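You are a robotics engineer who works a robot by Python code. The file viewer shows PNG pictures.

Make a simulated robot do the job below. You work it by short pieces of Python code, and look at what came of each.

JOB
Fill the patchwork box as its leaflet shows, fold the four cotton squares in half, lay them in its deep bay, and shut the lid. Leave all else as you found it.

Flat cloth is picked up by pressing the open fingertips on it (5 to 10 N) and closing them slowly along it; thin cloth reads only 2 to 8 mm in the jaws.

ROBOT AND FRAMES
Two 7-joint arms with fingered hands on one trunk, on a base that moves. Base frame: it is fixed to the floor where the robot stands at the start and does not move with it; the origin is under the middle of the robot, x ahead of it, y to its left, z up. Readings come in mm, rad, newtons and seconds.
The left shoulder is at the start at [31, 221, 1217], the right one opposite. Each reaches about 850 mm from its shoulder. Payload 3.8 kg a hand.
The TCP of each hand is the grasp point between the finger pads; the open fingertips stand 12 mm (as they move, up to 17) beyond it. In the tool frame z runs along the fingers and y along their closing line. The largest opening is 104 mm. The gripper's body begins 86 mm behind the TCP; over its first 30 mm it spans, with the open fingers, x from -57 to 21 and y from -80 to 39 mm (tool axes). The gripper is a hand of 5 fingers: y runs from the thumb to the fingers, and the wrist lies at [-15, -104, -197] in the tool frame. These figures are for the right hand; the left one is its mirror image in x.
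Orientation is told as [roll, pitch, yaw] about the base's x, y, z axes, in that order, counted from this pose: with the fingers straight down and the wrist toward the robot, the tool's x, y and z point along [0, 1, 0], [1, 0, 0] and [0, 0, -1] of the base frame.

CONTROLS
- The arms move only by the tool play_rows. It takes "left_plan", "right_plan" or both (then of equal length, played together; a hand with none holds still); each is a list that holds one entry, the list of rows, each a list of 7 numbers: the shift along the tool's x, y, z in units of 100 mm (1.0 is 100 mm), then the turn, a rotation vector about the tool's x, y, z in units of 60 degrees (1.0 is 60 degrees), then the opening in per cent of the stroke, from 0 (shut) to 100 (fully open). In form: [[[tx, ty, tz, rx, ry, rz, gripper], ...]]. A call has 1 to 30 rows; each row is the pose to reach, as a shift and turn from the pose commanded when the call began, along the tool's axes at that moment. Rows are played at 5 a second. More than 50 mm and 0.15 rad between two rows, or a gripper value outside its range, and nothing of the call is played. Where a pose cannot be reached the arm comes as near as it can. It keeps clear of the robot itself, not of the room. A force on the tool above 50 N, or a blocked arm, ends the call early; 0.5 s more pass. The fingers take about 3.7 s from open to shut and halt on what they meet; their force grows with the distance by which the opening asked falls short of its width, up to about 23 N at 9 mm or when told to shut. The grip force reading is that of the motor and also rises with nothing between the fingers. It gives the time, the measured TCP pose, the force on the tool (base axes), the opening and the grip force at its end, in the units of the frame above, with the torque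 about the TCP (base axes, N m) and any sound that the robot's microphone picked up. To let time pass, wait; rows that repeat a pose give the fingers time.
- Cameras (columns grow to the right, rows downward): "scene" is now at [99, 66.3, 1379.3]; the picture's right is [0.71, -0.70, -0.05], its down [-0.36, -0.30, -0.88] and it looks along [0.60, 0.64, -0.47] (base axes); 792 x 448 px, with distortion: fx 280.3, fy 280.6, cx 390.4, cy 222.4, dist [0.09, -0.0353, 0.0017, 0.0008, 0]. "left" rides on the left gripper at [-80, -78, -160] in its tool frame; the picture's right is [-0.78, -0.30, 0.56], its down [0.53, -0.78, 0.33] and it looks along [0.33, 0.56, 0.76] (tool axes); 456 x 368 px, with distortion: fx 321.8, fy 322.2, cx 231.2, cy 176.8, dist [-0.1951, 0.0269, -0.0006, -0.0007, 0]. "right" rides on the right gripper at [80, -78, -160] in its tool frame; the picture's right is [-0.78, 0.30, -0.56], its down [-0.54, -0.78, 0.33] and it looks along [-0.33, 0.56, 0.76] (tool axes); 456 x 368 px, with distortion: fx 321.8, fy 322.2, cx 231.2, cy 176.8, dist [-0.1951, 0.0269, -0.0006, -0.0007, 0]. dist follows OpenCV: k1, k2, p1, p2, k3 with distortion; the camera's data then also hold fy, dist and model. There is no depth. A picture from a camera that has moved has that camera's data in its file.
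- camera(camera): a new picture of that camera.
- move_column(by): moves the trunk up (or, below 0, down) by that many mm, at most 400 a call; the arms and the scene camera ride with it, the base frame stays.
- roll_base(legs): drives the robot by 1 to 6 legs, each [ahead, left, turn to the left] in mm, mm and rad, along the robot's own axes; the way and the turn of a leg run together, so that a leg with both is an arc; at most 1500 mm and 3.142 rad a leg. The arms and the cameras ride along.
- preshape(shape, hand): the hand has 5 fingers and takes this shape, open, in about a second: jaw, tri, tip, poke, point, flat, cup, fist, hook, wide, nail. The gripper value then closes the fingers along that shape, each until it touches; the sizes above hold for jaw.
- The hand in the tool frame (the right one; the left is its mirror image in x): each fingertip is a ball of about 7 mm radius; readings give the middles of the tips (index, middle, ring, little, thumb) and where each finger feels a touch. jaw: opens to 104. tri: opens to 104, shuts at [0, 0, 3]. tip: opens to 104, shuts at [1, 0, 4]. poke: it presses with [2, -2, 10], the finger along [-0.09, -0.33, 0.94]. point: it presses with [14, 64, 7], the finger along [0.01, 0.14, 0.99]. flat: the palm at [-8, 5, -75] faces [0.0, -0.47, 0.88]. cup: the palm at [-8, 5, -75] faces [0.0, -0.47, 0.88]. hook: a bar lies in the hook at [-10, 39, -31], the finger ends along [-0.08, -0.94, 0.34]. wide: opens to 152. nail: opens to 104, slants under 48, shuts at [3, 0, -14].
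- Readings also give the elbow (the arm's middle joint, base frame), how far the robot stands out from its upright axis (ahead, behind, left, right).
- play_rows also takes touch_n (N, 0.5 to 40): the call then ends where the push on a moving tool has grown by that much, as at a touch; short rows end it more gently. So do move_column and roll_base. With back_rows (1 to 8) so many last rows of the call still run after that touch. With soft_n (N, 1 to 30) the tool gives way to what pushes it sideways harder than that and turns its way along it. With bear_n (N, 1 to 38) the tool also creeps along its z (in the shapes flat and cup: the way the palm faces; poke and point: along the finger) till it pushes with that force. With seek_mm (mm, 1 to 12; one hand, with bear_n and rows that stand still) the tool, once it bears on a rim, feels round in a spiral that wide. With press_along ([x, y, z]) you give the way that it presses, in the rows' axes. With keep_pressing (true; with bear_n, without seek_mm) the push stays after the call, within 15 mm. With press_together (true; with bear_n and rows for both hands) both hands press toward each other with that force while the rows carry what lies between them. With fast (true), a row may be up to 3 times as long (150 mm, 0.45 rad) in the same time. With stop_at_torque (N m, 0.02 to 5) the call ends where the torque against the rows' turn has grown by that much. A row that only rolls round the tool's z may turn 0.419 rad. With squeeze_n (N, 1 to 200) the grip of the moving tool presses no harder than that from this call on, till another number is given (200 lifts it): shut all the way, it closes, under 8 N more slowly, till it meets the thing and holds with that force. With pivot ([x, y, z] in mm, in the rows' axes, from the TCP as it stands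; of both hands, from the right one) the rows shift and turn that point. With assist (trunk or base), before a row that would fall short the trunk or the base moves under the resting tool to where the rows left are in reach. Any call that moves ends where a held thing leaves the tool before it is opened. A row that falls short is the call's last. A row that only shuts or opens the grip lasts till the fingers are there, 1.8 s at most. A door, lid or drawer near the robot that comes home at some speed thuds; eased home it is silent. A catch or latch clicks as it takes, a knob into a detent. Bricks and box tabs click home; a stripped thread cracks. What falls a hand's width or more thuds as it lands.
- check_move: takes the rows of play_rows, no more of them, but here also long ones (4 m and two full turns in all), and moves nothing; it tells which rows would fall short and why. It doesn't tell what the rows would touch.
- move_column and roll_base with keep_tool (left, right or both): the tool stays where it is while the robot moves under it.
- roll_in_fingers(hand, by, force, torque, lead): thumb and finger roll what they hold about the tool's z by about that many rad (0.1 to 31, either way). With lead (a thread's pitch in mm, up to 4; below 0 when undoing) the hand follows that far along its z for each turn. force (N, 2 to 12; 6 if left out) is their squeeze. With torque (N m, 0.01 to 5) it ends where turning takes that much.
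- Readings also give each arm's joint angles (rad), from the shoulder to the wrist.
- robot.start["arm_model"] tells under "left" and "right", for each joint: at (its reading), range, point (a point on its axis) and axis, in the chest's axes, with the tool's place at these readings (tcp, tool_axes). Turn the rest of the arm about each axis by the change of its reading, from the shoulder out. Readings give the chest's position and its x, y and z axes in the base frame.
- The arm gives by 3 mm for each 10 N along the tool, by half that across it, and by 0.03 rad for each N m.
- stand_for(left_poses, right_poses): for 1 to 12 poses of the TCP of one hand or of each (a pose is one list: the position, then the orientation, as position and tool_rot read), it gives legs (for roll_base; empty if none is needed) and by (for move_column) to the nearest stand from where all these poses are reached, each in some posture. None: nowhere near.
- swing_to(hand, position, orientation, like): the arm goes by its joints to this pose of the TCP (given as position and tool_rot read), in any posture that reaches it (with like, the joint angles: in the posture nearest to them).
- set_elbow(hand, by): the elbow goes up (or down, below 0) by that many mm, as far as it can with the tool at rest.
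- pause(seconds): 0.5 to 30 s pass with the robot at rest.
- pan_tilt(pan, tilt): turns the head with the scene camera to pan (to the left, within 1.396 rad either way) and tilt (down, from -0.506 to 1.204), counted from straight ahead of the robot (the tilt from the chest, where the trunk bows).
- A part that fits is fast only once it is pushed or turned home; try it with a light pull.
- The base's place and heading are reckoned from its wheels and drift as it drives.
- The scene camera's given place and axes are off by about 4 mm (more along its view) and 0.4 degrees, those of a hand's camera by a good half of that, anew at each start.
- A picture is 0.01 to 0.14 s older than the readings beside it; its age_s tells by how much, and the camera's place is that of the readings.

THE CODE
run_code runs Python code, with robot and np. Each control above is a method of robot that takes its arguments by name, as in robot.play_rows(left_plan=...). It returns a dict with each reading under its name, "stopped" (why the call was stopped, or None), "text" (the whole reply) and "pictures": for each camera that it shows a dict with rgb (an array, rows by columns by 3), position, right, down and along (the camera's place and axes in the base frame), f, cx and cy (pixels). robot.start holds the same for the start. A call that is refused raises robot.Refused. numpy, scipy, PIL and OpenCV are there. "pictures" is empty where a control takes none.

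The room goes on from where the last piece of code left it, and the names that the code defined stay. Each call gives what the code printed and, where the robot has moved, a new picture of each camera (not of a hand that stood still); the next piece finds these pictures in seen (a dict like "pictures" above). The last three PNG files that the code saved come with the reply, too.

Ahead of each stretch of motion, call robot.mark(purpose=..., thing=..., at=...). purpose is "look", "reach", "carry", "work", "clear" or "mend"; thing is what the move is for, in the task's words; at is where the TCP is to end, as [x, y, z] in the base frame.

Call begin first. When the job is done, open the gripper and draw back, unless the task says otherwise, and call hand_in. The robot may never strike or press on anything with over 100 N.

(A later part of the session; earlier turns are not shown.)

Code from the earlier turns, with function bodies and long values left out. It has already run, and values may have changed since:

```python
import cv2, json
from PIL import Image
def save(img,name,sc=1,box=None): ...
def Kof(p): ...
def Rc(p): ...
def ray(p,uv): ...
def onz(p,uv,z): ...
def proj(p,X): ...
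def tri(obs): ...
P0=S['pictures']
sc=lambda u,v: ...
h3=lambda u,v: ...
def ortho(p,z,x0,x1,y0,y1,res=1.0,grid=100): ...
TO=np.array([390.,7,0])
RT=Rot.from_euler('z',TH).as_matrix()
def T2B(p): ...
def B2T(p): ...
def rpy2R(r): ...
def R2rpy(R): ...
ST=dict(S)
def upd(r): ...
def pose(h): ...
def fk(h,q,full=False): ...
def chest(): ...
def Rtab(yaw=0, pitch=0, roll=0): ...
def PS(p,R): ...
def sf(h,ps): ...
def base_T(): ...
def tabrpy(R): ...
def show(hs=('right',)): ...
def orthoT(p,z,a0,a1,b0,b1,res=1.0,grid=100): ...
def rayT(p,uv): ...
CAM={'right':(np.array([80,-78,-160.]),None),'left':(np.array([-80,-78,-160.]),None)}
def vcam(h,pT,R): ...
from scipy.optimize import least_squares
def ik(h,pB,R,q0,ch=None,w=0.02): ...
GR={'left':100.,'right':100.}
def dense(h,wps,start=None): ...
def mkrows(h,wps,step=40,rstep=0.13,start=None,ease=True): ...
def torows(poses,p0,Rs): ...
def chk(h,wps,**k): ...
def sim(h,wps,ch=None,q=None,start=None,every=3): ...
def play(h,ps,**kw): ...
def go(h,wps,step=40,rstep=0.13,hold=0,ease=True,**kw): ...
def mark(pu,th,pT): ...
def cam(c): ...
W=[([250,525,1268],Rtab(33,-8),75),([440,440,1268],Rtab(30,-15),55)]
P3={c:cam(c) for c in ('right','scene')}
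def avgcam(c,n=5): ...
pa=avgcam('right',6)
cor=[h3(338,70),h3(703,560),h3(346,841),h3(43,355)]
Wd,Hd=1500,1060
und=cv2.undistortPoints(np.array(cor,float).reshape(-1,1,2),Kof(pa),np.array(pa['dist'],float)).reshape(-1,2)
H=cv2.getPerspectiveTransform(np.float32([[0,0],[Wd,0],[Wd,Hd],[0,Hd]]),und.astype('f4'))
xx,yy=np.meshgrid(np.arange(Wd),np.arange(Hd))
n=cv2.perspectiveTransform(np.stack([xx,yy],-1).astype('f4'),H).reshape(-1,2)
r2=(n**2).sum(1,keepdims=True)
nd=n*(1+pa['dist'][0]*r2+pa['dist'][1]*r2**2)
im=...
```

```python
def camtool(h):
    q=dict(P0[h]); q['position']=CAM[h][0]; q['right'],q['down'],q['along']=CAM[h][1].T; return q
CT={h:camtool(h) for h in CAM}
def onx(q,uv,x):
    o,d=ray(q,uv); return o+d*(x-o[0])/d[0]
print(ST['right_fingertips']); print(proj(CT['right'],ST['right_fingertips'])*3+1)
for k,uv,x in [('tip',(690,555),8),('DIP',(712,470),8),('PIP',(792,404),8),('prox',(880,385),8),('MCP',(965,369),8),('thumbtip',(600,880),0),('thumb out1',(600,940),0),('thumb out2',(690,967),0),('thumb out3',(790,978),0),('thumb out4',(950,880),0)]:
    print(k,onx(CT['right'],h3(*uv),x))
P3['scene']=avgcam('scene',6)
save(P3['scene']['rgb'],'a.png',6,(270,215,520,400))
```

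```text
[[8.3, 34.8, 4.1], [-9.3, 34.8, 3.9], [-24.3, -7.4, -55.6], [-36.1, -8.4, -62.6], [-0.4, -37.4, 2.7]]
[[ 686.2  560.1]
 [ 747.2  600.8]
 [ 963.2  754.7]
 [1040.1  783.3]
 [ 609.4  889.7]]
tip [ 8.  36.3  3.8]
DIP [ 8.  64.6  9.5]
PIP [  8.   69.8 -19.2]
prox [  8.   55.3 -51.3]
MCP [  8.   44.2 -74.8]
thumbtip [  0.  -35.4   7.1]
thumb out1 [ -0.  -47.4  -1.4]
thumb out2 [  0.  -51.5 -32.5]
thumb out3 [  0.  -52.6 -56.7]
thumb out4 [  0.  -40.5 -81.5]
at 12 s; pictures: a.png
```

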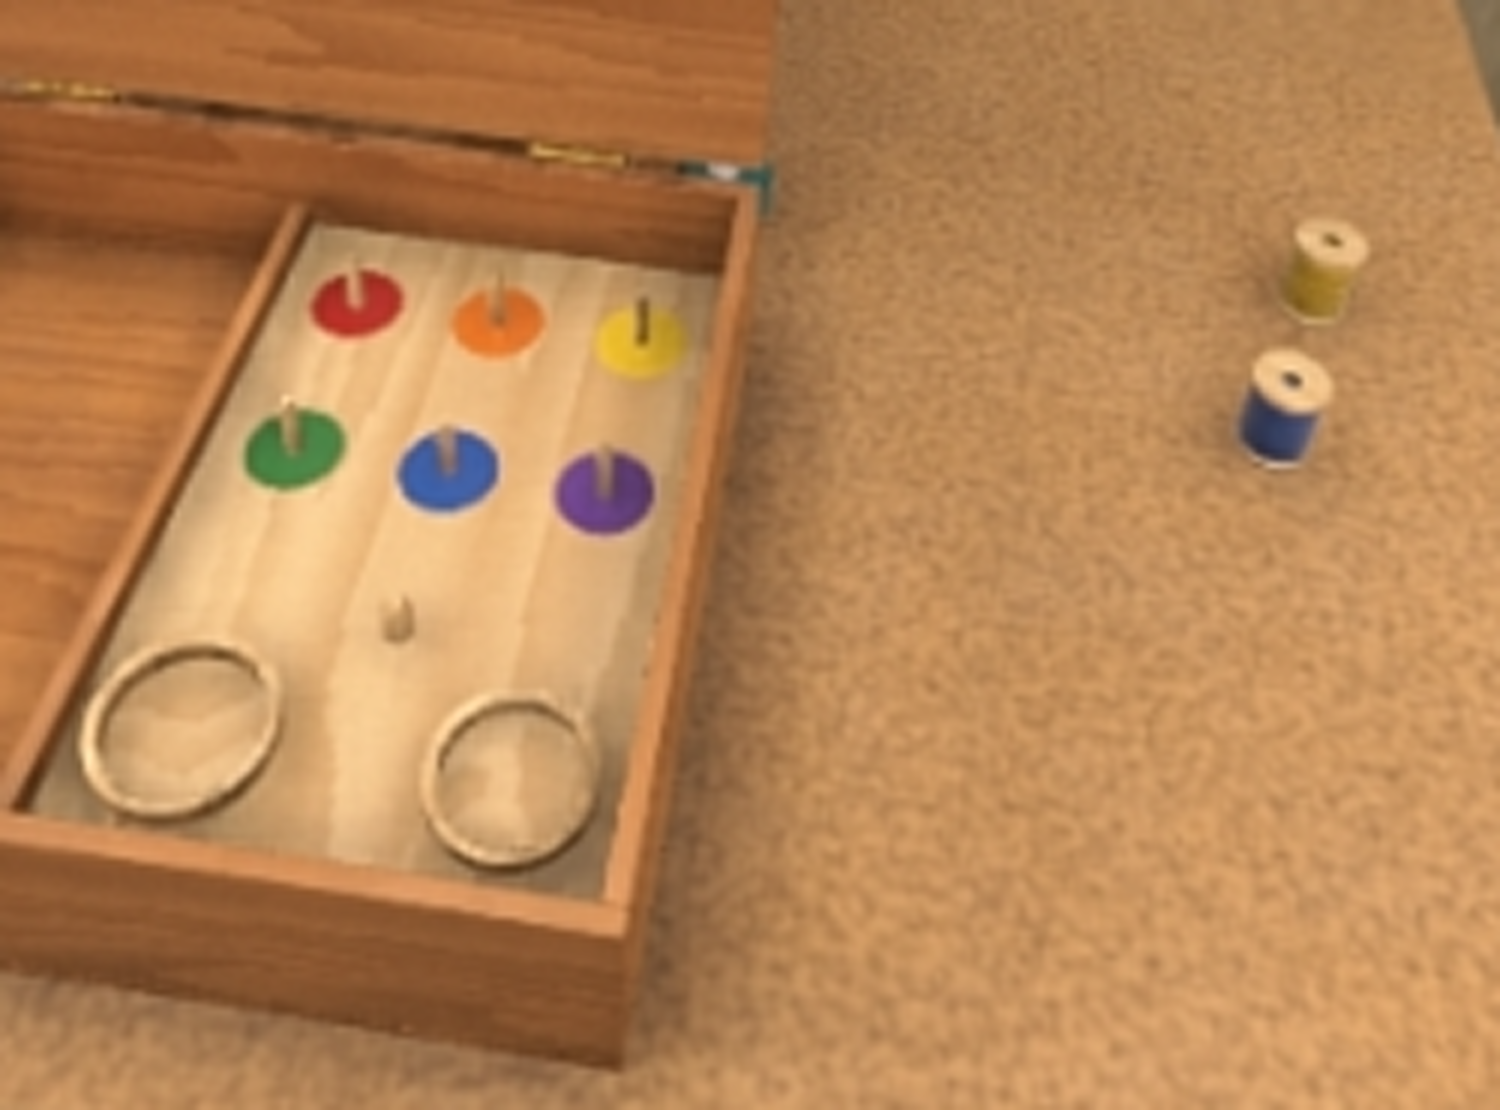

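```python
ZT=807.
def boxd(p,lo,hi):
    d=np.maximum(np.maximum(np.array(lo)-p,p-np.array(hi)),0); return np.linalg.norm(d,axis=-1)
LID={'ang':np.radians(100.5),'h':np.array([326.,0,893])}
def envd(P):
    P=np.atleast_2d(P); out={}
    u=np.array([-np.cos(LID['ang']),0,np.sin(LID['ang'])]); n=np.array([u[2],0,-u[0]])
    Q=np.stack([(P-LID['h'])@u,P[:,1],(P-LID['h'])@n],1)
    out['lid']=boxd(Q,[0,350,-3],[300,730,9]); out['handle']=boxd(Q,[255,495,0],[285,585,48])
    out['box']=np.min([boxd(P,[34,350,ZT],[325,360,889]),boxd(P,[34,720,ZT],[325,730,889]),boxd(P,[34,350,ZT],[44,730,889]),boxd(P,[315,350,ZT],[325,730,889])],0)
    out['table']=boxd(P,[0,0,ZT-30],[800,1470,ZT]); out['wall']=805-P[:,0]
    u=np.array([155,0,250.]);u/=np.linalg.norm(u);n=np.array([u[2],0,-u[0]]);o=np.array([595,0,ZT])
    out['leaflet']=boxd(np.stack([(P-o)@u,P[:,1],(P-o)@n],1),[0,470,0],[297,888,150])
    return out
def handpts(h,w=45):
    t=w/2+7; s=1 if h=='right' else -1
    L=[((8,t,4),7),((-9,t,4),7),((0,-t,3),7),((8,t+14,-10),9),((-9,t+14,-10),9),((8,t*.6+30,-32),10),((-9,t*.6+30,-32),10),((0,-t-3,-25),11),((0,-t*.5-22,-60),16),
       ((-26,25,-42),9),((-42,20,-50),9),((-25,-7,-55),7),((-37,-8,-60),7),((5,25,-75),16),((-42,20,-80),15),((-15,-15,-105),32),((-15,-45,-135),34),((80,-80,-168),24),((40,-80,-168),12)]
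    return np.array([[s*p[0],p[1],p[2]] for p,_ in L],float),np.array([r for _,r in L],float)
def clear(h,q,ch=None,w=45):
    c,Rch=ch if ch is not None else chest(); t,R,P,A=fk(h,q,True)
    seg=lambda a,b,r:[(a+(b-a)*s,r) for s in np.linspace(0,1,8)]
    L=seg(P[1],P[3],52)+[(P[3],72)]+seg(P[3],P[5],40)+[(P[5],48),(P[6],42)]
    hp,hr=handpts(h,w)
    X=np.array([p for p,_ in L]+[t+R@p for p in hp]); rr=np.r_[[r for _,r in L],hr]
    XT=((Rch@X.T).T+c-TO)@RT; d=envd(XT); n=len(L)
    am=min((float((v-rr)[:n].min()),k) for k,v in d.items()); hm_=min((float((v-rr)[n:].min()),k,int((v-rr)[n:].argmin())) for k,v in d.items())
    return (round(am[0]),am[1]),(round(hm_[0]),hm_[1],hm_[2])
def sim(h,wps,ch=None,q=None,start=None,every=3,w=45):
    ps=mkrows(h,wps,start=start); q=np.array(ST[h+'_joint angles']) if q is None else q
    for i,(p,R,g) in enumerate(ps):
        q,e,er,el,wr=ik(h,p,R,q,ch); cl=clear(h,q,ch,w)
        if i%every==0 or i==len(ps)-1 or e>2 or cl[0][0]<15: print(i,B2T(p).round(),'e%.0f'%e,'el',el.round(),cl,np.round(q,2).tolist())
    return q
def simswing(h,q0,q1,ch=None):
    c,Rch=ch if ch is not None else chest()
    for s in np.linspace(0,1,11):
        q=np.array(q0)*(1-s)+np.array(q1)*s; t,R=fk(h,q); print('%.1f'%s,B2T(Rch@t+c).round(),clear(h,q,ch))
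RS=Rtab(60,0,-17)
for seed in ([0.6,1.0,-0.9,1.6,1.5,-1.2,0.],[1.2,0.9,-1.3,1.5,1.2,-1.2,0.],[0.3,1.2,-0.6,1.6,1.7,-1.2,0]):
    q1,e,er,el,wr=ik('right',T2B([380,100,960]),RS,seed); print(q1.round(2).tolist(),e,el,wr)
q1=ik('right',T2B([380,100,960]),RS,[0.6,1.0,-0.9,1.6,1.5,-1.2,0.])[0]
simswing('right',ST['right_joint angles'],q1)
sim('right',[([300,200,980],Rtab(75,0,-17)),([270,390,930],Rtab(90,0,-17)),([278,394,872],Rtab(90,0,-17))],q=q1,start=(T2B([380,100,960]),RS),w=30)
```

```text
[0.57, 1.84, -0.88, 1.75, 1.87, -0.47, -0.63] 0.007372165423520802 [  22.8 -116.5 1275.9] [ 290.2   31.3 1153. ]
[1.08, 1.78, -1.28, 1.75, 1.7, -0.59, -0.57] 0.002733448565327572 [  15.4 -127.2 1241.5] [ 290.2   31.3 1153. ]
[0.39, 1.89, -0.76, 1.75, 1.97, -0.41, -0.68] 0.0008647878241020713 [  27.  -108.6 1293.1] [ 290.2   31.3 1153. ]
0.0 [ 440.  439. 1268.] ((169, 'lid'), (69, 'lid', 2))
0.1 [ 401.  473. 1226.] ((112, 'lid'), (25, 'lid', 2))
0.2 [ 376.  483. 1227.] ((69, 'lid'), (21, 'lid', 1))
0.3 [ 381.  464. 1248.] ((50, 'lid'), (8, 'lid', 10))
0.4 [ 416.  420. 1265.] ((62, 'lid'), (1, 'lid', 14))
0.5 [ 467.  355. 1255.] ((96, 'lid'), (15, 'lid', 14))
0.6 [ 512.  280. 1213.] ((138, 'lid'), (62, 'lid', 14))
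0.7 [ 530.  208. 1146.] ((179, 'lid'), (116, 'lid', 14))
0.8 [ 512.  149. 1069.] ((213, 'lid'), (166, 'lid', 14))
0.9 [ 458.  112. 1002.] ((240, 'lid'), (179, 'table', 0))
1.0 [380. 100. 960.] ((258, 'lid'), (140, 'table', 0))
0 [364. 114. 966.] e0 el [  18. -118. 1284.] ((249, 'lid'), (146, 'table', 0)) [0.57, 1.88, -0.88, 1.82, 1.86, -0.46, -0.62]
3 [298. 208. 980.] e0 el [  24. -114. 1283.] ((191, 'lid'), (96, 'lid', 6)) [0.53, 1.86, -0.74, 2.06, 1.7, -0.52, -0.49]
6 [277. 323. 964.] e0 el [  74.  -69. 1152.] ((113, 'lid'), (34, 'lid', 10)) [0.51, 1.33, -0.52, 2.02, 1.25, -0.91, -0.33]
9 [275. 394. 890.] e0 el [  85.   -6. 1077.] ((66, 'lid'), (5, 'box', 2)) [0.59, 1.0, -0.66, 1.82, 1.09, -0.93, -0.48]
10 [278. 394. 872.] e0 el [  83.   -3. 1071.] ((60, 'lid'), (0, 'box', 7)) [0.57, 0.98, -0.67, 1.78, 1.08, -0.9, -0.51]
at 12 s; pictures: none, as the robot has not moved
```

```python
W=[([400,300,1262],Rtab(20,-10),48),([370,190,1200],Rtab(15,-5),48)]
qa=sim('right',W,w=50)
PG=[378,100,925]
q1=ik('right',T2B(PG),RS,[1.0,1.3,-1.2,1.6,1.3,-0.8,-0.4])[0]; print(q1.round(2).tolist())
simswing('right',qa,q1)
print(B2T(onz(P3['scene'],(270+1332.5/6-.5,215+241.5/6-.5),843)),B2T(onz(P3['scene'],(270+1293/6-.5,215+380/6-.5),843)))
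```

```text
0 [ 434.  418. 1267.] e0 el [ 145.   91. 1284.] ((170, 'lid'), (66, 'lid', 2)) [1.92, 0.82, -1.34, 1.22, -1.99, 1.27, -2.61]
3 [ 401.  304. 1262.] e0 el [ 125.    4. 1270.] ((198, 'lid'), (79, 'lid', 2)) [1.95, 1.12, -1.32, 1.54, -1.96, 1.45, -2.51]
6 [ 374.  203. 1211.] e0 el [  80.  -73. 1241.] ((221, 'lid'), (126, 'lid', 0)) [1.91, 1.44, -1.33, 1.78, -1.9, 1.47, -2.5]
7 [ 370.  190. 1200.] e0 el [  71.  -82. 1237.] ((224, 'lid'), (136, 'lid', 3)) [1.89, 1.49, -1.34, 1.8, -1.89, 1.46, -2.5]
[0.92, 1.75, -1.23, 1.73, 1.71, -0.48, -0.58]
0.0 [ 370.  190. 1200.] ((224, 'lid'), (136, 'lid', 3))
0.1 [ 330.  259. 1178.] ((196, 'lid'), (67, 'lid', 3))
0.2 [ 297.  311. 1191.] ((179, 'lid'), (37, 'lid', 3))
0.3 [ 291.  338. 1227.] ((169, 'lid'), (35, 'lid', 5))
0.4 [ 321.  338. 1262.] ((165, 'lid'), (33, 'lid', 5))
0.5 [ 377.  311. 1272.] ((167, 'lid'), (33, 'lid', 6))
0.6 [ 438.  265. 1242.] ((176, 'lid'), (57, 'lid', 6))
0.7 [ 481.  210. 1174.] ((194, 'lid'), (108, 'lid', 6))
0.8 [ 486.  157. 1083.] ((215, 'lid'), (152, 'lid', 14))
0.9 [448. 118. 992.] ((237, 'lid'), (169, 'table', 0))
1.0 [378. 100. 925.] ((227, 'table'), (105, 'table', 0))
[389.9 102.7 843. ] [305.4 130.2 843. ]
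at 12 s; pictures: none, as the robot has not moved
```

```python
W=[([415,290,1260],Rtab(20,-10),50),([390,100,1130],Rtab(18,-3),50)]
qa=sim('right',W,w=50,every=20)
PG=[372,98,925]
q1=ik('right',T2B(PG),RS,[1.0,1.3,-1.2,1.6,1.3,-0.8,-0.4])[0]
mn=min(clear('right',qa*(1-s)+q1*s)[1][0] for s in np.linspace(0,1,21)); print('min clear',mn)
assert mn>70
mark('reach','yellow spool',[388,105,830])
go('right',W); show()
def swing(h,pT,R,like):
    return upd(robot.swing_to(hand=h,position=[float(v) for v in T2B(pT)],orientation=[float(v) for v in R2rpy(R)],like=[float(v) for v in like]))
swing('right',PG,RS,q1); show()
```

```text
0 [ 437.  418. 1267.] e0 el [ 145.   92. 1284.] ((170, 'lid'), (66, 'lid', 2)) [1.92, 0.81, -1.34, 1.21, -1.99, 1.26, -2.62]
10 [ 390.  100. 1130.] e0 el [  24. -123. 1220.] ((266, 'lid'), (222, 'lid', 5)) [1.8, 1.71, -1.41, 1.75, -1.78, 1.23, -2.77]
min clear 70
Traceback (most recent call last):
  File "code18", line 7, in <module>
    assert mn>70
           ^^^^^
AssertionError
at 12 s; pictures: none, as the robot has not moved
```

```python
mark('reach','yellow spool',[388,105,830])
go('right',W); show()
def swing(h,pT,R,like):
    return upd(robot.swing_to(hand=h,position=[float(v) for v in T2B(pT)],orientation=[float(v) for v in R2rpy(R)],like=[float(v) for v in like]))
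swing('right',PG,RS,q1); show()
```

```text
stopped: None | t 14.3 | base (array([-298. ,  281.3]), np.float64(36.6)) | chest [-302.3  275.7 1219.8] | travel [-291.0, 165.0]
right [ 389.   100.5 1129.9] ypr [17.7 -3.4  0.2] w 52.8 gf 0.2 F [0.3 0.1 0.1] elbow [  22.3 -124.3 1222. ] q [1.742, 1.721, -1.361, 1.763, -1.778, 1.213, -2.761]
stopped: None | t 19.1 | base (array([-298. ,  281.3]), np.float64(36.6)) | chest [-302.2  275.4 1220. ] | travel [-291.0, 165.0]
right [371.6  97.7 925.1] ypr [ 59.9  -0.1 -17. ] w 52.8 gf 0.2 F [ 0.3 -0.   0.3] elbow [  20.5 -124.1 1249. ] q [0.86, 1.782, -1.199, 1.759, 1.723, -0.45, -0.572]
at 19 s; pictures: scene, right
```

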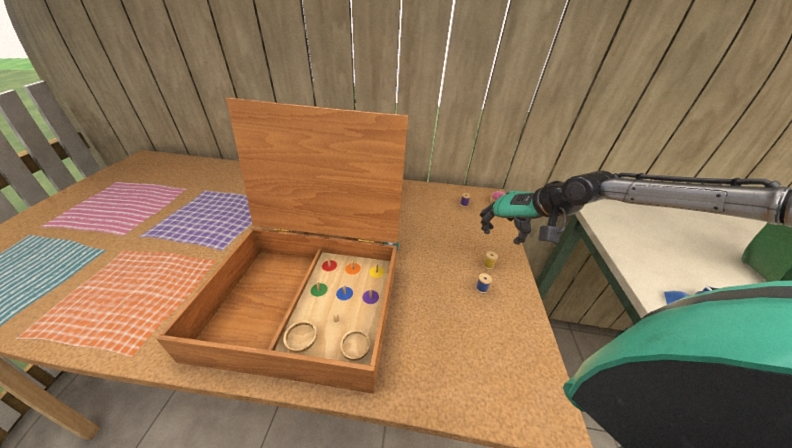

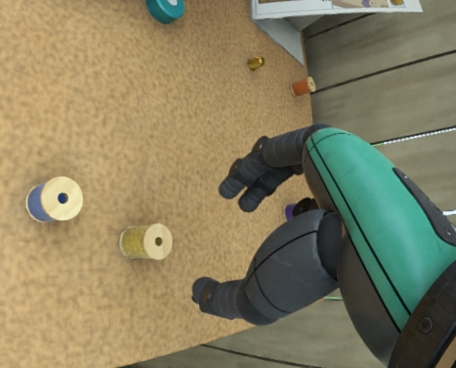

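```python
P4={'right':avgcam('right',5),'scene':avgcam('scene',3)}
save(P4['right']['rgb'],'a.png',8,(15,165,185,275))
def z8(u,v,x0,y0,s): return (x0+(u+.5)/s-.5,y0+(v+.5)/s-.5)
```

```text
at 19 s; pictures: a.png
```

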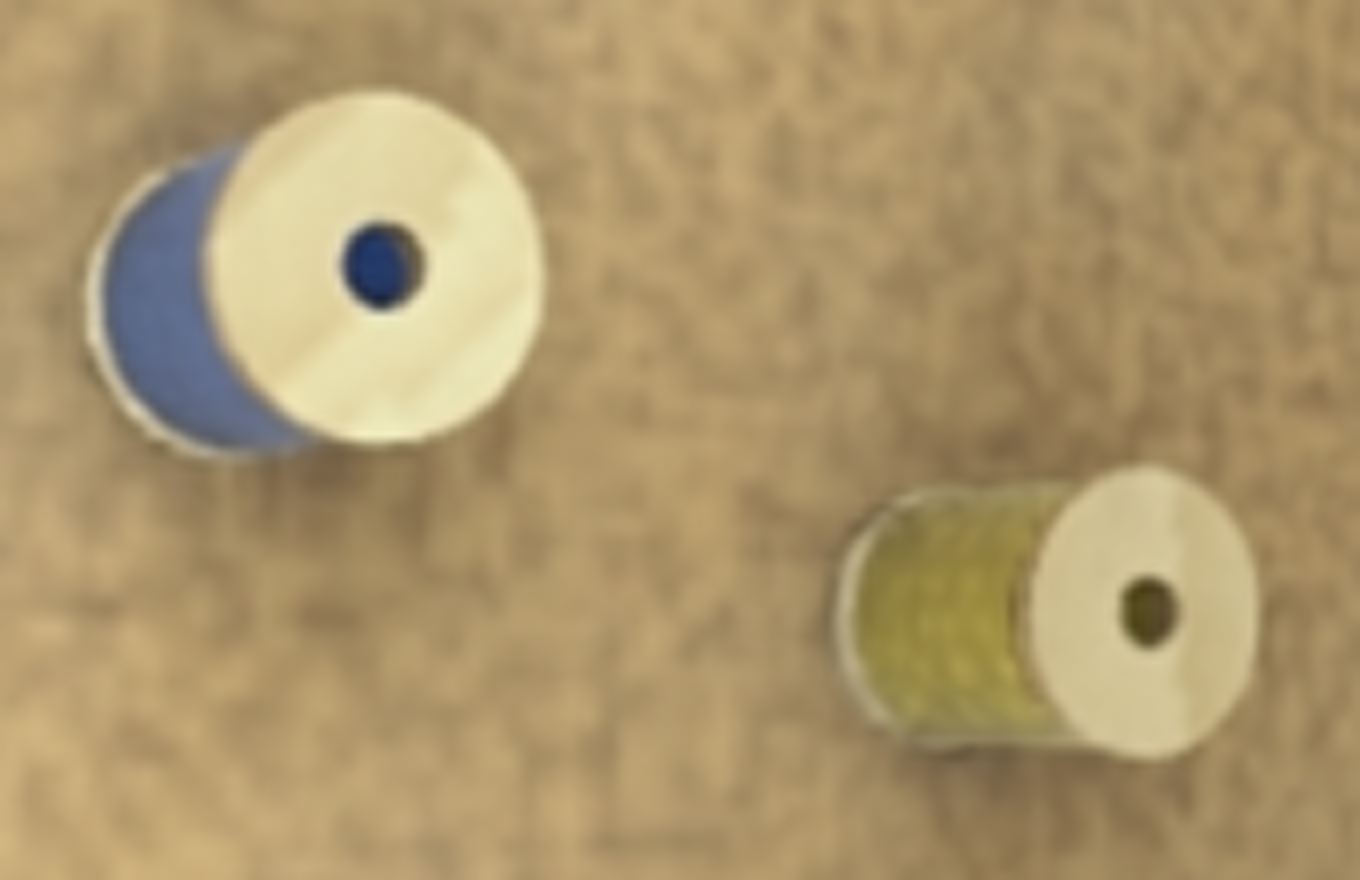

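```python
def triT(obs):
    X,e=tri(obs); return B2T(X),e
def onzT(p,uv,z): return B2T(onz(p,uv,z))
def projT(p,X): return proj(p,np.atleast_2d(X)@RT.T+TO)
def circfit(p,uvs,z):
    Q=np.array([onzT(p,uv,z)[:2] for uv in uvs]); A=np.c_[2*Q,np.ones(len(Q))]
    s=np.linalg.lstsq(A,(Q**2).sum(1),rcond=None)[0]; return s[:2],np.sqrt(s[2]+s[0]**2+s[1]**2)
f=lambda u,v:z8(u,v,15,165,8); g=lambda u,v:z8(u,v,270,215,6)
pr=P4['right']
print(triT([(pr,f(1150,612)),(P3['scene'],g(1332,241))]),triT([(pr,f(384,265)),(P3['scene'],g(1292,380))]))
for z in (838,842,846):
    print(z,'Y',onzT(pr,f(1150,612),z),circfit(pr,[f(1147,465),f(1260,610),f(1148,760),f(1031,612)],z),circfit(pr,[f(1150,576),f(1180,612),f(1150,648),f(1120,612)],z)[1],
      'B',onzT(pr,f(384,265),z),circfit(pr,[f(380,90),f(545,265),f(380,443),f(213,265)],z),circfit(pr,[f(384,220),f(426,265),f(384,311),f(342,265)],z)[1])
for z in (800,804,808):
    print(z,circfit(pr,[f(836,615),f(870,522),f(870,718),f(935,750),f(935,487)],z),circfit(pr,[f(87,295),f(125,202),f(125,412),f(230,461)],z))
for k,uv,uv2 in [('orange',(311,85),h3(569,823)),('thimble',(256,63),h3(424,965))]:
    print(k,triT([(pr,uv),(P3['right'],uv2)]))
print('tape',onzT(pr,(168,0),825))
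```

```text
(array([391. ,  99.6, 838.1]), [3.4, 3.4]) (array([308.1, 127.3, 837.6]), [2.2, 2.2])
838 Y [387.6  97.7 838. ] (array([387.5,  97.7]), np.float64(14.803382169584296)) 3.7462267087949708 B [306.3 125.6 838. ] (array([306.3, 125.6]), np.float64(14.855115628706965)) 3.793631787549508
842 Y [384.6  97.6 842. ] (array([384.5,  97.6]), np.float64(14.530130998929769)) 3.67707623885198 B [304.8 125.  842. ] (array([304.8, 125. ]), np.float64(14.580909525733606)) 3.723606281567968
846 Y [381.6  97.5 846. ] (array([381.5,  97.5]), np.float64(14.256879828291941)) 3.607925768904079 B [303.3 124.4 846. ] (array([303.3, 124.4]), np.float64(14.306703422756122)) 3.653580775573569
800 (array([387.9,  97.7]), np.float64(14.926654526188866)) (array([305.6, 125.5]), np.float64(14.473105797858274))
804 (array([385.4,  97.6]), np.float64(14.69223513825837)) (array([304.3, 125. ]), np.float64(14.24580927963344))
808 (array([382.8,  97.5]), np.float64(14.45781575032992)) (array([303.1, 124.5]), np.float64(14.018512761409692))
orange (array([747. , 387.9, 820.2]), [4.0, 4.0])
thimble (array([598.5, 376.4, 797.2]), [3.8, 3.8])
tape [400.5 355.4 825. ]
at 19 s; pictures: none, as the robot has not moved
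```

```python
ZT=801.
PIN={'right':np.array([-0.4,-0.4,3.5]),'left':np.array([0.4,-0.4,3.5])}
def tcp_for(h,pT,R,off=None): return np.array(pT,float)-RT.T@R@(PIN[h] if off is None else off)
Yp=np.array([388.4,97.7,837.])
g0=tcp_for('right',Yp-[0,0,11],RS)
mark('reach','yellow spool',g0)
go('right',[(g0+[-2,0,45],RS,48),(g0,RS,48)],step=25); show()
P5=avgcam('right',3); save(P5['rgb'],'a.png',6,(130,130,300,340))
```

```text
stopped: None | t 21.2 | base (array([-298. ,  281.3]), np.float64(36.6)) | chest [-302.3  275.4 1220. ] | travel [-291.0, 165.0]
right [387.7  98.9 829.3] ypr [ 59.9   0.  -17. ] w 49.3 gf 0.1 F [0.2 0.2 0.3] elbow [  53.3  -99.6 1201.1] q [0.775, 1.573, -1.279, 1.539, 1.768, -0.297, -0.698]
at 21 s; pictures: scene, right, a.png
```

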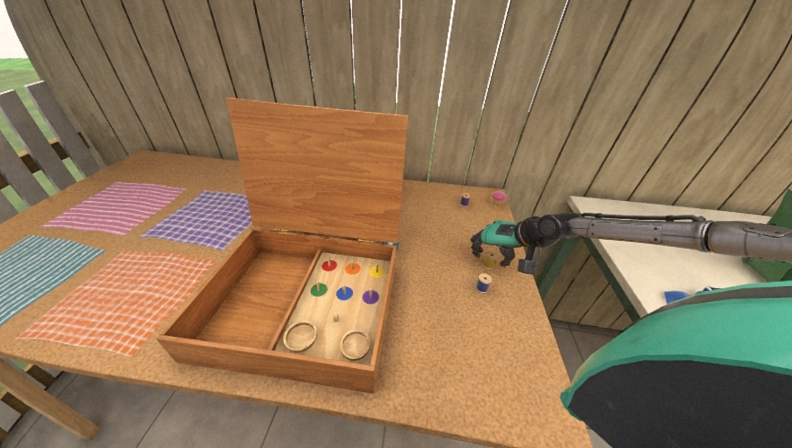

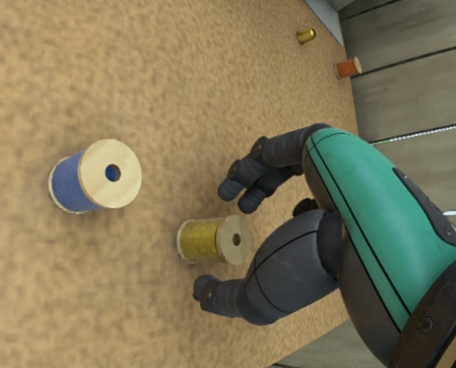

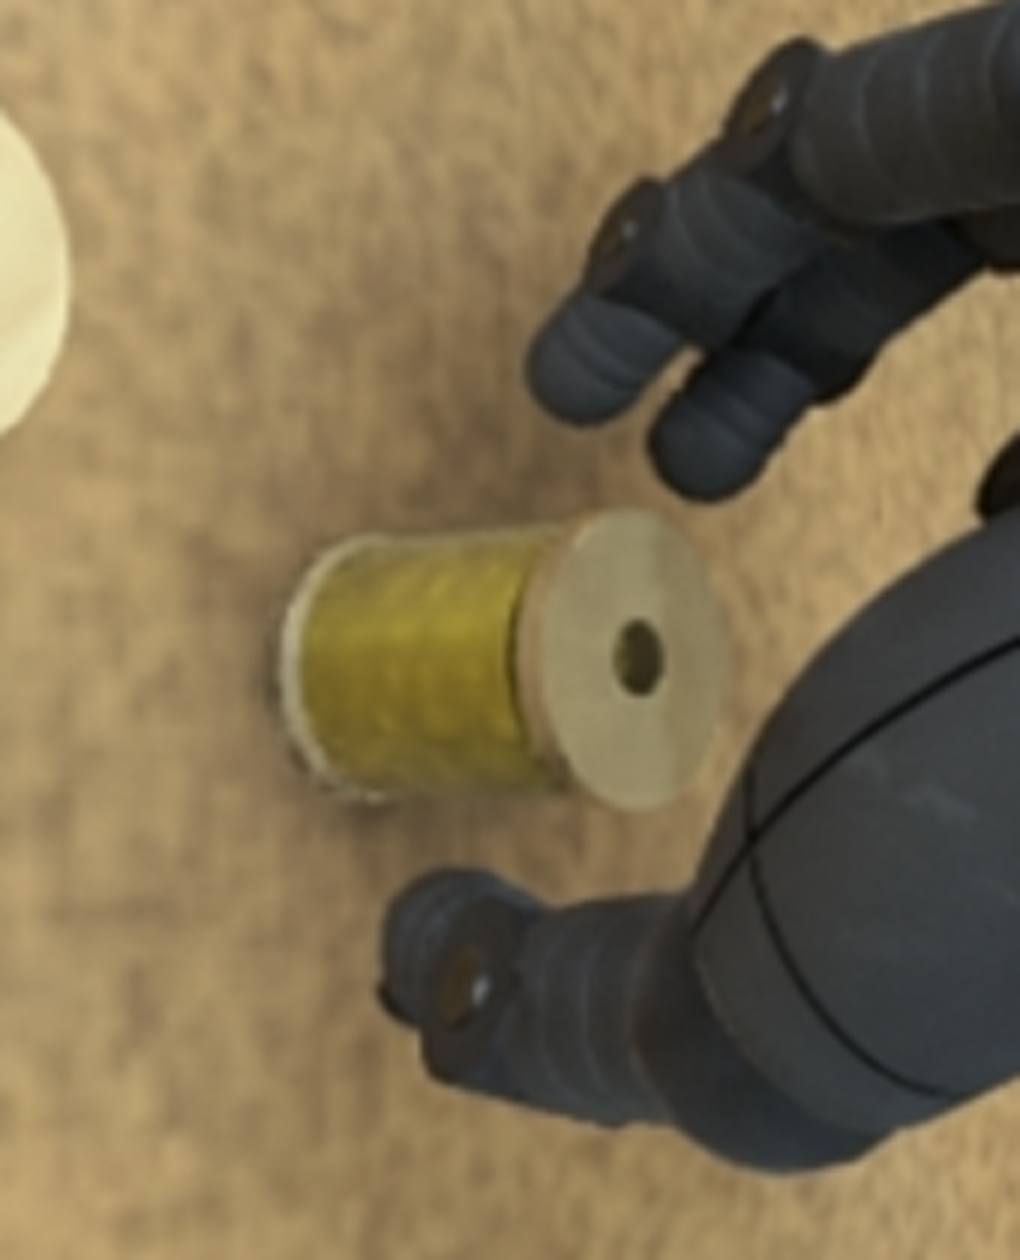

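```python
k=lambda u,v:z8(u,v,130,130,6)
X,e=triT([(pr,f(1150,612)),(P5,k(639,658))]); print('Y top',X,e)
print(circfit(P5,[k(632,508),k(733,660),k(640,810),k(540,660)],X[2]))
print('B top',triT([(pr,f(384,265)),(P5,(112.7,172.7))]))
for z in (798,801,804): print(z,circfit(P5,[k(277,665),k(300,580),k(305,755),k(370,800),k(365,535)],z))
p,R=pose('right'); tips=np.array(ST['right_fingertips']); print(tips); print(np.array([B2T(p+R@t) for t in tips]))
print((proj(CT['right'],tips)-130+.5)*6)
print(CAM['right'][0], R.T@(P5['position']-p))
```

```text
Y top [386.9  97.5 838.9] [0.2, 0.2]
(array([387.4,  97.3]), np.float64(14.59345320289824))
B top (array([304.9, 124.3, 842.7]), [0.6, 0.6])
798 (array([390.7,  97.8]), np.float64(14.795951606394558))
801 (array([388. ,  97.7]), np.float64(14.520592705532483))
804 (array([385.2,  97.6]), np.float64(14.245233804669798))
[[  8.3  32.2   4.2]
 [ -9.2  32.1   4.1]
 [-24.3  -7.4 -55.6]
 [-35.6  -8.2 -62.5]
 [ -0.6 -33.2   3.1]]
[[398.1 130.1 822.9]
 [412.5 121.6 828.1]
 [390.1  89.  889.6]
 [397.3  83.9 899.5]
 [372.4  69.4 826.5]]
[[ 585.6  360.3]
 [ 707.2  442.2]
 [1147.4  730.4]
 [1296.9  783.1]
 [ 454.4  959.9]]
[  81.   -78.1 -160.6] [  80.5  -77.5 -160.5]
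at 21 s; pictures: none, as the robot has not moved
```

```python
def grip(h,g,n=1,**kw):
    r=upd(robot.play_rows(**{h+'_plan':[[[0,0,0,0,0,0,float(g)]]*n]},**kw)); GR[h]=g; return r
mark('reach','yellow spool',g0)
r=grip('right',0,squeeze_n=8); show(); print(r['text'])
P6=avgcam('right',3); save(P6['rgb'],'a.png',6,(130,130,300,340))
```

```text
stopped: None | t 23.1 | base (array([-298. ,  281.3]), np.float64(36.6)) | chest [-302.3  275.4 1220. ] | travel [-291.0, 165.0]
right [387.6  98.8 829.3] ypr [ 59.9   0.  -17. ] w 19.0 gf 7.8 F [0.1 0.4 0.3] elbow [  53.4  -99.8 1202. ] q [0.775, 1.573, -1.279, 1.539, 1.768, -0.297, -0.698]
clock: 23.1
left_position: [-178.3, 712.4, 1208.2]
left_tool_rot: [0.004, 0.004, 1.032]
left_wrist_force: [-0.1, 0.1, 0.1]
left_mean force: [-0.06, 0.04, 0.01]
left_wrist_torque: [-0.02, 0.0, 0.0]
left_gripper_width: 103.6
left_finger_force: 0.1
left_shape: jaw
left_fingertips: [[-6.4, 58.2, 2.7], [10.7, 58.9, 4.1], [28.8, 60.2, 0.1], [43.2, 57.2, -18.5], [0.2, -58.7, 1.9]]
left_joint angles: [0.258, 1.312, 0.604, 1.951, 1.401, -1.777, 0.225]
left_elbow: [-395.0, 465.1, 1164.1]
right_position: [708.2, 249.4, 829.3]
right_tool_rot: [-0.297, 0.0, 1.447]
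right_wrist_force: [-0.1, 0.4, 0.3]
right_mean force: [0.01, 0.43, 0.48]
right_wrist_torque: [-0.08, -0.01, -0.02]
right_gripper_width: 19.0
right_finger_force: 7.8
right_shape: tri
right_fingertips: [[9.6, 15.1, 3.9], [-9.0, 15.9, 4.3], [-24.3, -7.1, -58.7], [-35.9, -8.2, -65.4], [1.6, -21.2, 3.2]]
right_touch: [[5.2, 9.8, 4.9], [-7.3, 10.9, 4.2], -, -, [0.4, -15.3, 2.9]]
right_joint angles: [0.775, 1.573, -1.279, 1.539, 1.768, -0.297, -0.698]
right_elbow: [478.1, -64.0, 1202.0]
right joints allow a turn about the tool's z of: [0.0, -2.443]
trunk travel left (down, up): [-291.0, 165.0]
robot x, y, heading: [5.8, 149.5, 1.041]
stands out: [500.0, 360.0, 570.0, 600.0]
chest position: [4.1, 142.4, 1220.0]
chest axes: [[0.5082, 0.8581, -0.0731], [-0.8604, 0.5096, 0.0], [0.0372, 0.0629, 0.9973]]
head pan, tilt: [-0.499, 0.602]
at 23 s; pictures: scene, right, a.png
```

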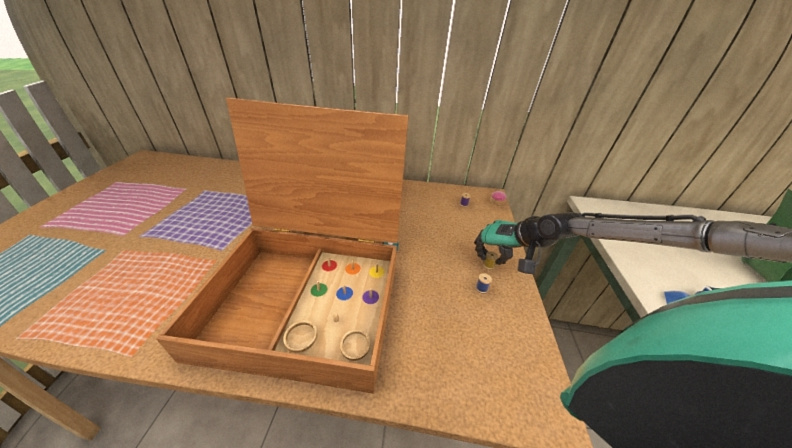

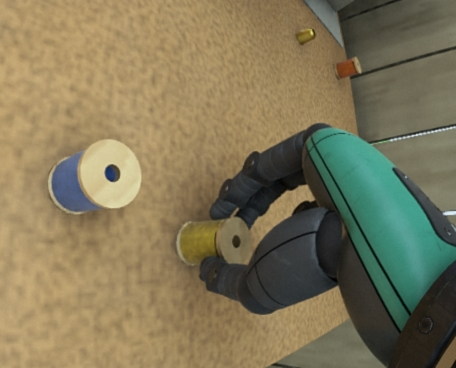

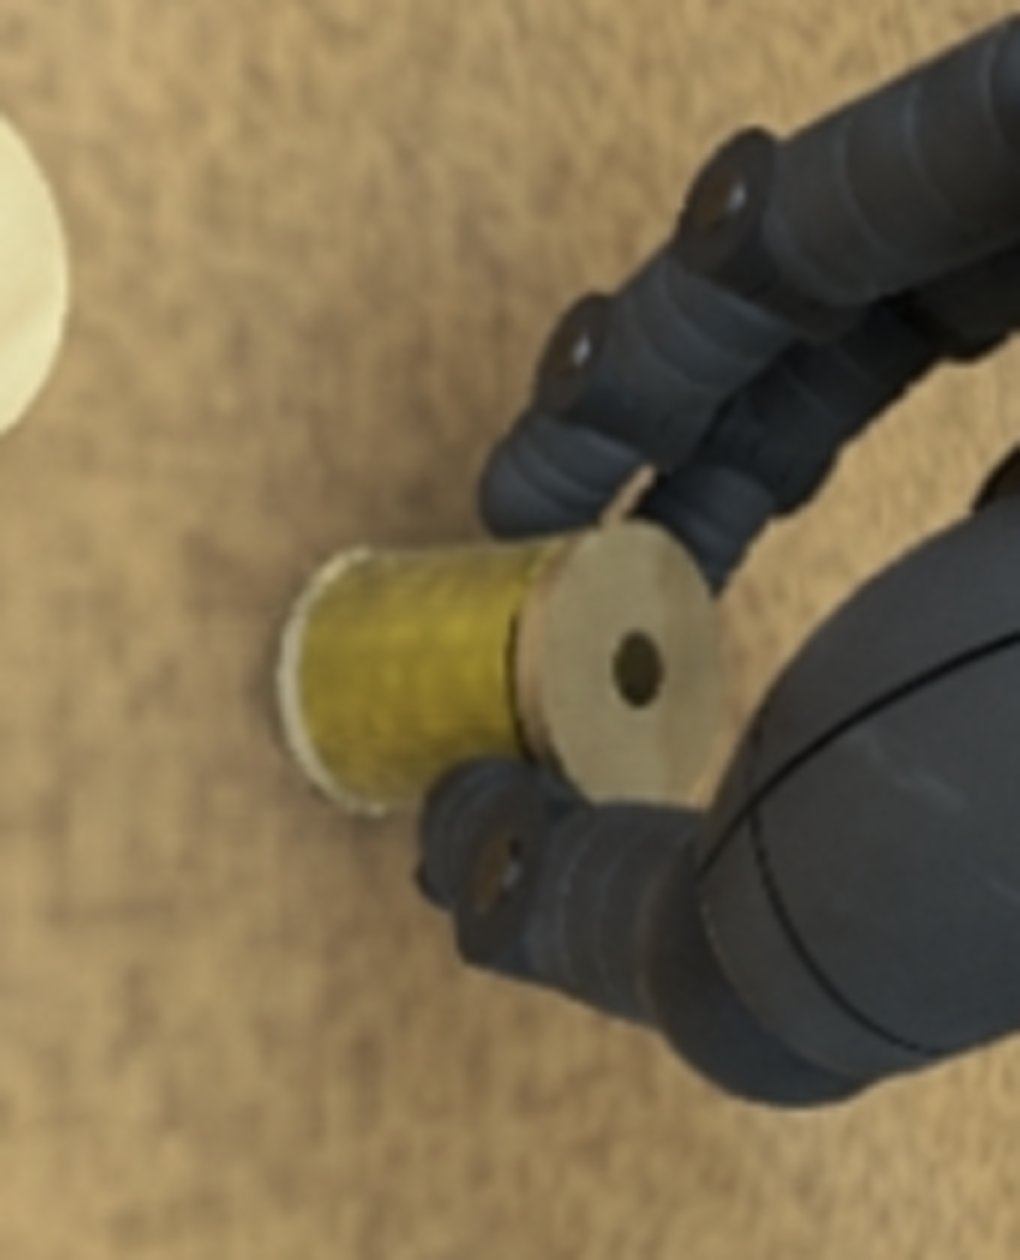

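```python
RP=Rtab(90,0,-17)
W=[(g0+[0,0,45],RS),([335,200,945],Rtab(72,0,-17)),([268,388,945],RP)]
sim('right',W,w=25)
mark('carry','yellow spool',[278,394,870])
go('right',W); show()
P7=avgcam('right',4); save(P7['rgb'],'a.png',3)
```

```text
0 [388.  99. 851.] e0 el [  48. -105. 1211.] ((159, 'table'), (36, 'table', 0)) [0.79, 1.61, -1.26, 1.58, 1.75, -0.33, -0.67]
3 [356. 157. 934.] e0 el [  33. -116. 1237.] ((212, 'lid'), (119, 'table', 0)) [0.87, 1.71, -1.13, 1.82, 1.66, -0.53, -0.57]
6 [310. 261. 945.] e0 el [  60.  -95. 1207.] ((137, 'lid'), (42, 'lid', 6)) [0.9, 1.55, -1.05, 1.96, 1.42, -0.67, -0.4]
9 [273. 371. 945.] e0 el [ 101.  -36. 1156.] ((86, 'lid'), (35, 'lid', 10)) [0.97, 1.25, -1.03, 1.93, 1.26, -0.84, -0.35]
10 [268. 388. 945.] e0 el [ 107.  -24. 1149.] ((84, 'lid'), (40, 'lid', 10)) [0.98, 1.2, -1.04, 1.91, 1.25, -0.86, -0.35]
stopped: None | t 26.0 | base (array([-298. ,  281.3]), np.float64(36.6)) | chest [-302.4  275.1 1220.4] | travel [-291.0, 165.0]
right [267.3 388.3 945.5] ypr [ 90.1   0.1 -16.9] w 19.6 gf 7.8 F [0.1 0.3 0. ] elbow [ 108.5  -23.3 1154.1] q [1.025, 1.203, -1.087, 1.916, 1.257, -0.852, -0.344]
at 26 s; pictures: scene, right, a.png
```

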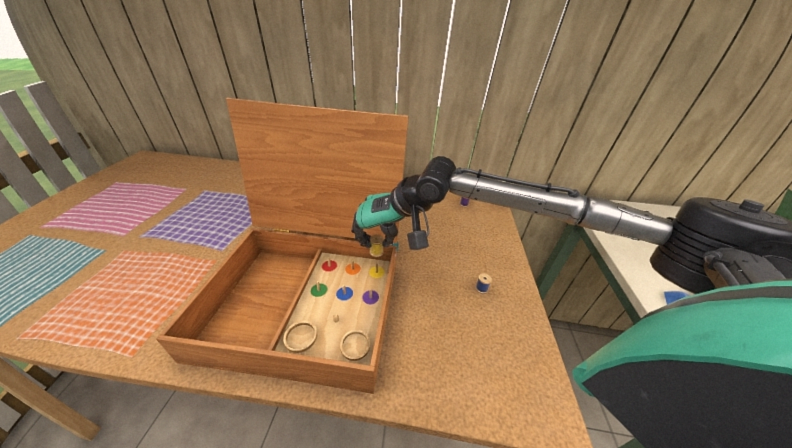

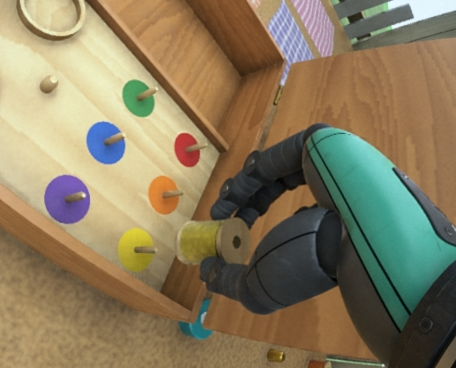

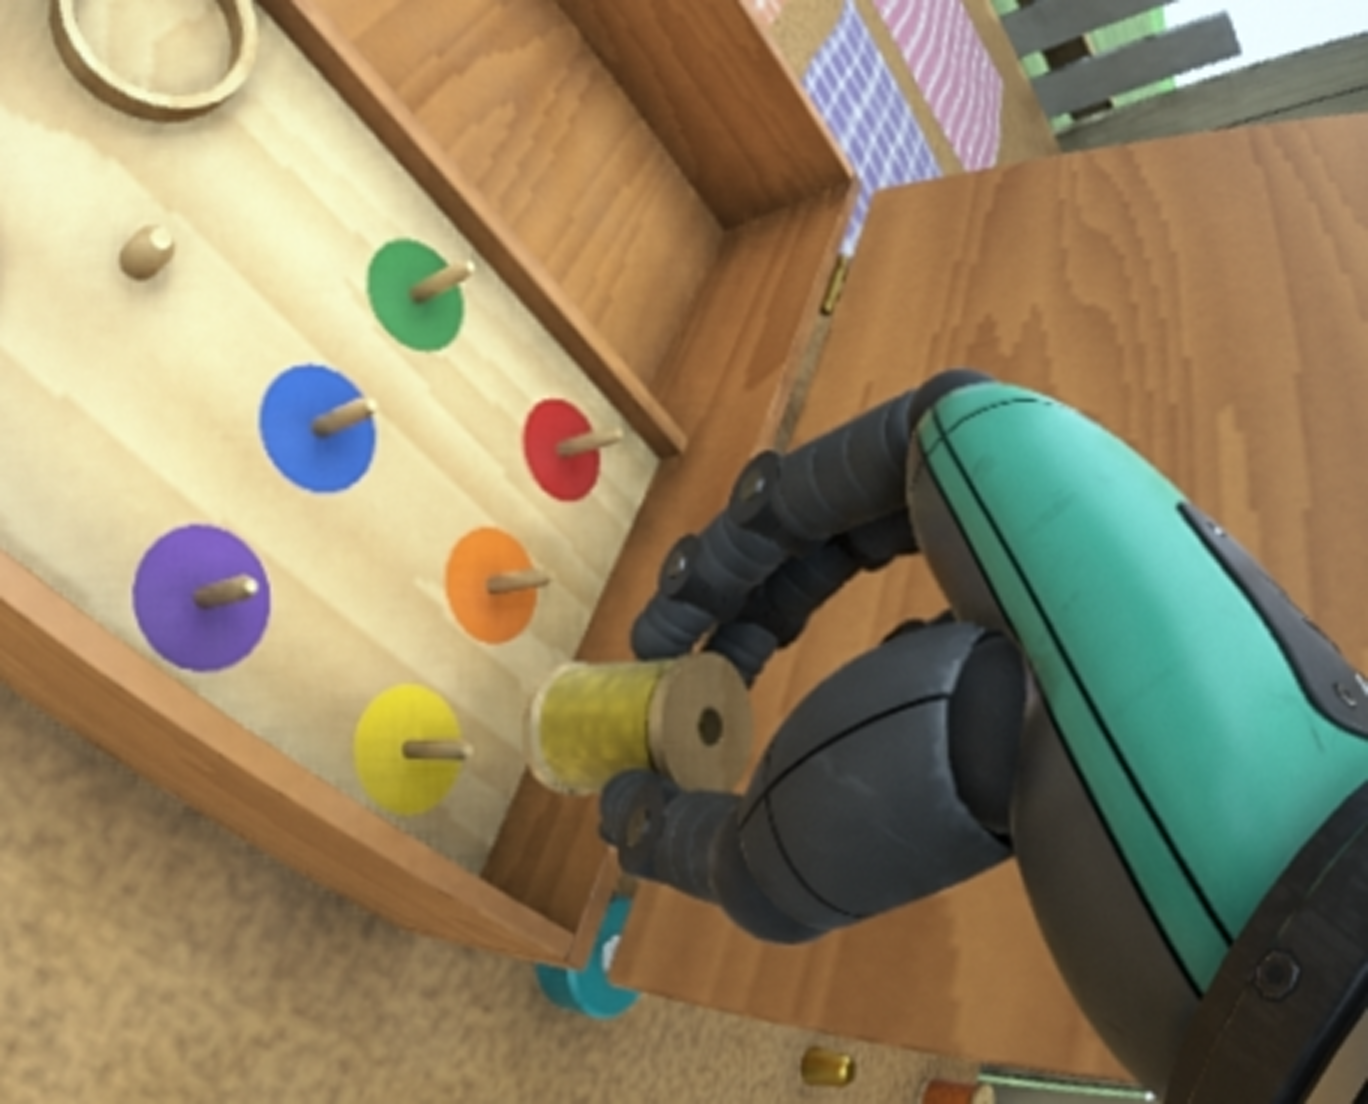

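```python
from scipy.ndimage import map_coordinates, gaussian_filter
def circ3(c,r,th,n=None):
    if n is None: u,v=np.array([1,0,0.]),np.array([0,1,0.])
    else:
        n=np.array(n)/np.linalg.norm(n); u=np.cross([0,1,0],n);u/=np.linalg.norm(u); v=np.cross(n,u)
    return np.array(c)+r*(np.outer(np.cos(th),u)+np.outer(np.sin(th),v))
def edges(p,c,r,th=None,rng=3.,wts=(1,1,1)):
    if th is None: th=np.linspace(0,2*np.pi,72,endpoint=False)
    uv=projT(p,circ3(c,r,th)); tg=projT(p,circ3(c,r,th+.01))-uv; nr=np.c_[tg[:,1],-tg[:,0]]; nr/=np.linalg.norm(nr,axis=1,keepdims=True)
    s=np.arange(-rng-1,rng+1.01,.25); Q=uv[:,None]+nr[:,None]*s[None,:,None]
    im=gaussian_filter(p['rgb'].astype(float),(.5,.5,0))
    V=np.stack([map_coordinates(im[...,k],[Q[...,1],Q[...,0]],order=3,mode='nearest')*wts[k] for k in range(3)],-1)
    G=np.linalg.norm(V[:,2:]-V[:,:-2],axis=-1); sm=s[1:-1]; out=[]
    for i in range(len(th)):
        if not(2<uv[i,0]<im.shape[1]-3 and 2<uv[i,1]<im.shape[0]-3): continue
        j=G[i,3:-3].argmax()+3; w=G[i,j-3:j+4]**3; 
        if j in (3,len(sm)-4): continue
        out.append(uv[i]+nr[i]*(sm[j-3:j+4]@w/w.sum()))
    return np.array(out)
def backz(p,uvs,z):
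    n=cv2.undistortPointsIter(np.array(uvs,float).reshape(-1,1,2),Kof(p),np.array(p['dist'],float),None,None,(3,50,1e-9)).reshape(-1,2)
    d=np.c_[n,np.ones(len(n))]@Rc(p).T@RT; o=B2T(p['position']); return o+d*((z-o[2])/d[:,2])[:,None]
def fitcirc(p,c,r,th=None,fixr=None,rngs=(5,2.5,1.5),wts=(1,1,1)):
    c=np.array(c,float)
    for rng in rngs:
        E=edges(p,c,r,th,rng,wts)
        if fixr is None:
            Q=backz(p,E,c[2])[:,:2]
            s=least_squares(lambda x:np.linalg.norm(Q-x[:2],axis=1)-x[2],[c[0],c[1],r],loss='cauchy',f_scale=.3); c[:2]=s.x[:2]; r=s.x[2]
        else:
            s=least_squares(lambda x:np.linalg.norm(backz(p,E,x[2])[:,:2]-x[:2],axis=1)-fixr,c,loss='cauchy',f_scale=.3); c=s.x; r=fixr
    return c,r,float(np.median(np.abs(s.fun))),len(E)
np.set_printoptions(precision=2)
D={}
for k_,uv in dict(yellow=(408,749),orange=(491,585),red=(562,450),purple=(202,597),blue=(318,428),green=(416,294)).items():
    c,r,e,n=fitcirc(P7,onzT(P7,h3(*uv),837),18); D[k_]=c; print(k_,c,round(r,2),round(e,2),n)
for nm,uv in dict(yellow=(470,750),orange=(547,579),red=(620,435),purple=(252,587),blue=(373,405),green=(471,266)).items():
    o,d=rayT(P7,h3(*uv)); t=((D[nm]-o)[:2]@d[:2])/(d[:2]@d[:2]); print(nm,'peg top',o+d*t)
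print('thimble peg',onzT(P7,h3(142,259),837))
for nm,uv,z in [('corner floor',(484,873),837),('rim in',(572,935),882),('rim out',(585,965),882)]: print(nm,onzT(P7,h3(*uv),z))
```

```text
yellow [277.92 386.55 837.  ] 18.09 0.1 72
orange [278.2  444.63 837.  ] 18.01 0.07 71
red [278.38 502.52 837.  ] 17.83 0.19 72
purple [205.59 387.6  837.  ] 18.26 0.05 72
blue [205.9 446.1 837. ] 18.15 0.05 72
green [206.27 504.43 837.  ] 18.16 0.17 71
yellow peg top [278.06 386.31 865.75]
orange peg top [279.21 443.6  862.55]
red peg top [279.43 501.78 864.43]
purple peg top [206.22 387.09 865.73]
blue peg top [206.67 445.74 865.03]
green peg top [206.98 504.19 864.56]
thimble peg [141.02 447.63 837.  ]
corner floor [318.95 367.28 837.  ]
rim in [319.84 354.09 882.  ]
rim out [327.92 348.75 882.  ]
at 26 s; pictures: none, as the robot has not moved
```

```python
def toolpose_of(p,h):
    R=Rc(p)@CAM[h][1].T; return np.array(p['position'])-R@CAM[h][0],R
def T2tool(p,h,X):
    t,R=toolpose_of(p,h); return R.T@(T2B(X)-t)
def tool2T(p,h,x):
    t,R=toolpose_of(p,h); return B2T(t+R@x)
def viewaz(p,c):
    o=B2T(p['position']); return np.arctan2(o[1]-c[1],o[0]-c[0])
def spoolfit(p,ctop,H=36.,rf=14.6):
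    az=viewaz(p,ctop)
    hole=fitcirc(p,ctop,3.7,rngs=(3,2,1.5))
    bot=fitcirc(p,np.array(hole[0])-[0,0,H],rf,th=az+np.linspace(-1.3,1.3,40),rngs=(2,1.5))
    return hole,bot
print(spoolfit(P5,[387,97.4,838.9]))
h6,b6=spoolfit(P6,onzT(P6,k(638,669),838.9)); print(h6,b6)
top_tool=T2tool(P6,'right',h6[0]); print(top_tool)
h7,b7=spoolfit(P7,tool2T(P7,'right',top_tool)); print(h7,b7,T2tool(P7,'right',h7[0]))
def draw(p,curves,name,box,s=6):
    x0,y0,x1,y1=box; im=cv2.resize(np.ascontiguousarray(p['rgb'][y0:y1,x0:x1]),None,fx=s,fy=s,interpolation=cv2.INTER_CUBIC)
    for C in curves:
        for u,v in projT(p,C): cv2.circle(im,(int(round((u-x0+.5)*s-.5)),int(round((v-y0+.5)*s-.5))),1,(255,0,0),-1)
    Image.fromarray(im).save(name)
TT=np.linspace(0,2*np.pi,48)
def spoolcurves(c,H=36,r=14.6): return [circ3(c,r,TT),circ3(c,3.7,TT[::3]),circ3(np.array(c)-[0,0,H],r,TT)]
draw(P7,spoolcurves(h7[0]),'a.png',(110,190,280,300),8)
```

```text
((array([386.8 ,  97.34, 838.9 ]), np.float64(3.6387633218089324), 0.05106292201046214, 72), (array([386.76,  97.51, 802.9 ]), np.float64(14.644087846642805), 0.0628047388623516, 40))
(array([386.56,  96.24, 838.9 ]), np.float64(3.6043210434164337), 0.02652463858356291, 72) (array([386.57,  96.22, 802.9 ]), np.float64(14.633086464902833), 0.06944130327678888, 40)
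[-2.58 -3.21 -9.23]
(array([268.17, 385.29, 955.07]), np.float64(3.5949620568733462), 0.0337105210694042, 72) (array([267.28, 384.13, 919.07]), np.float64(13.60034293271519), 0.24234374029512384, 30) [-3.07 -3.35 -9.08]
at 26 s; pictures: a.png
```

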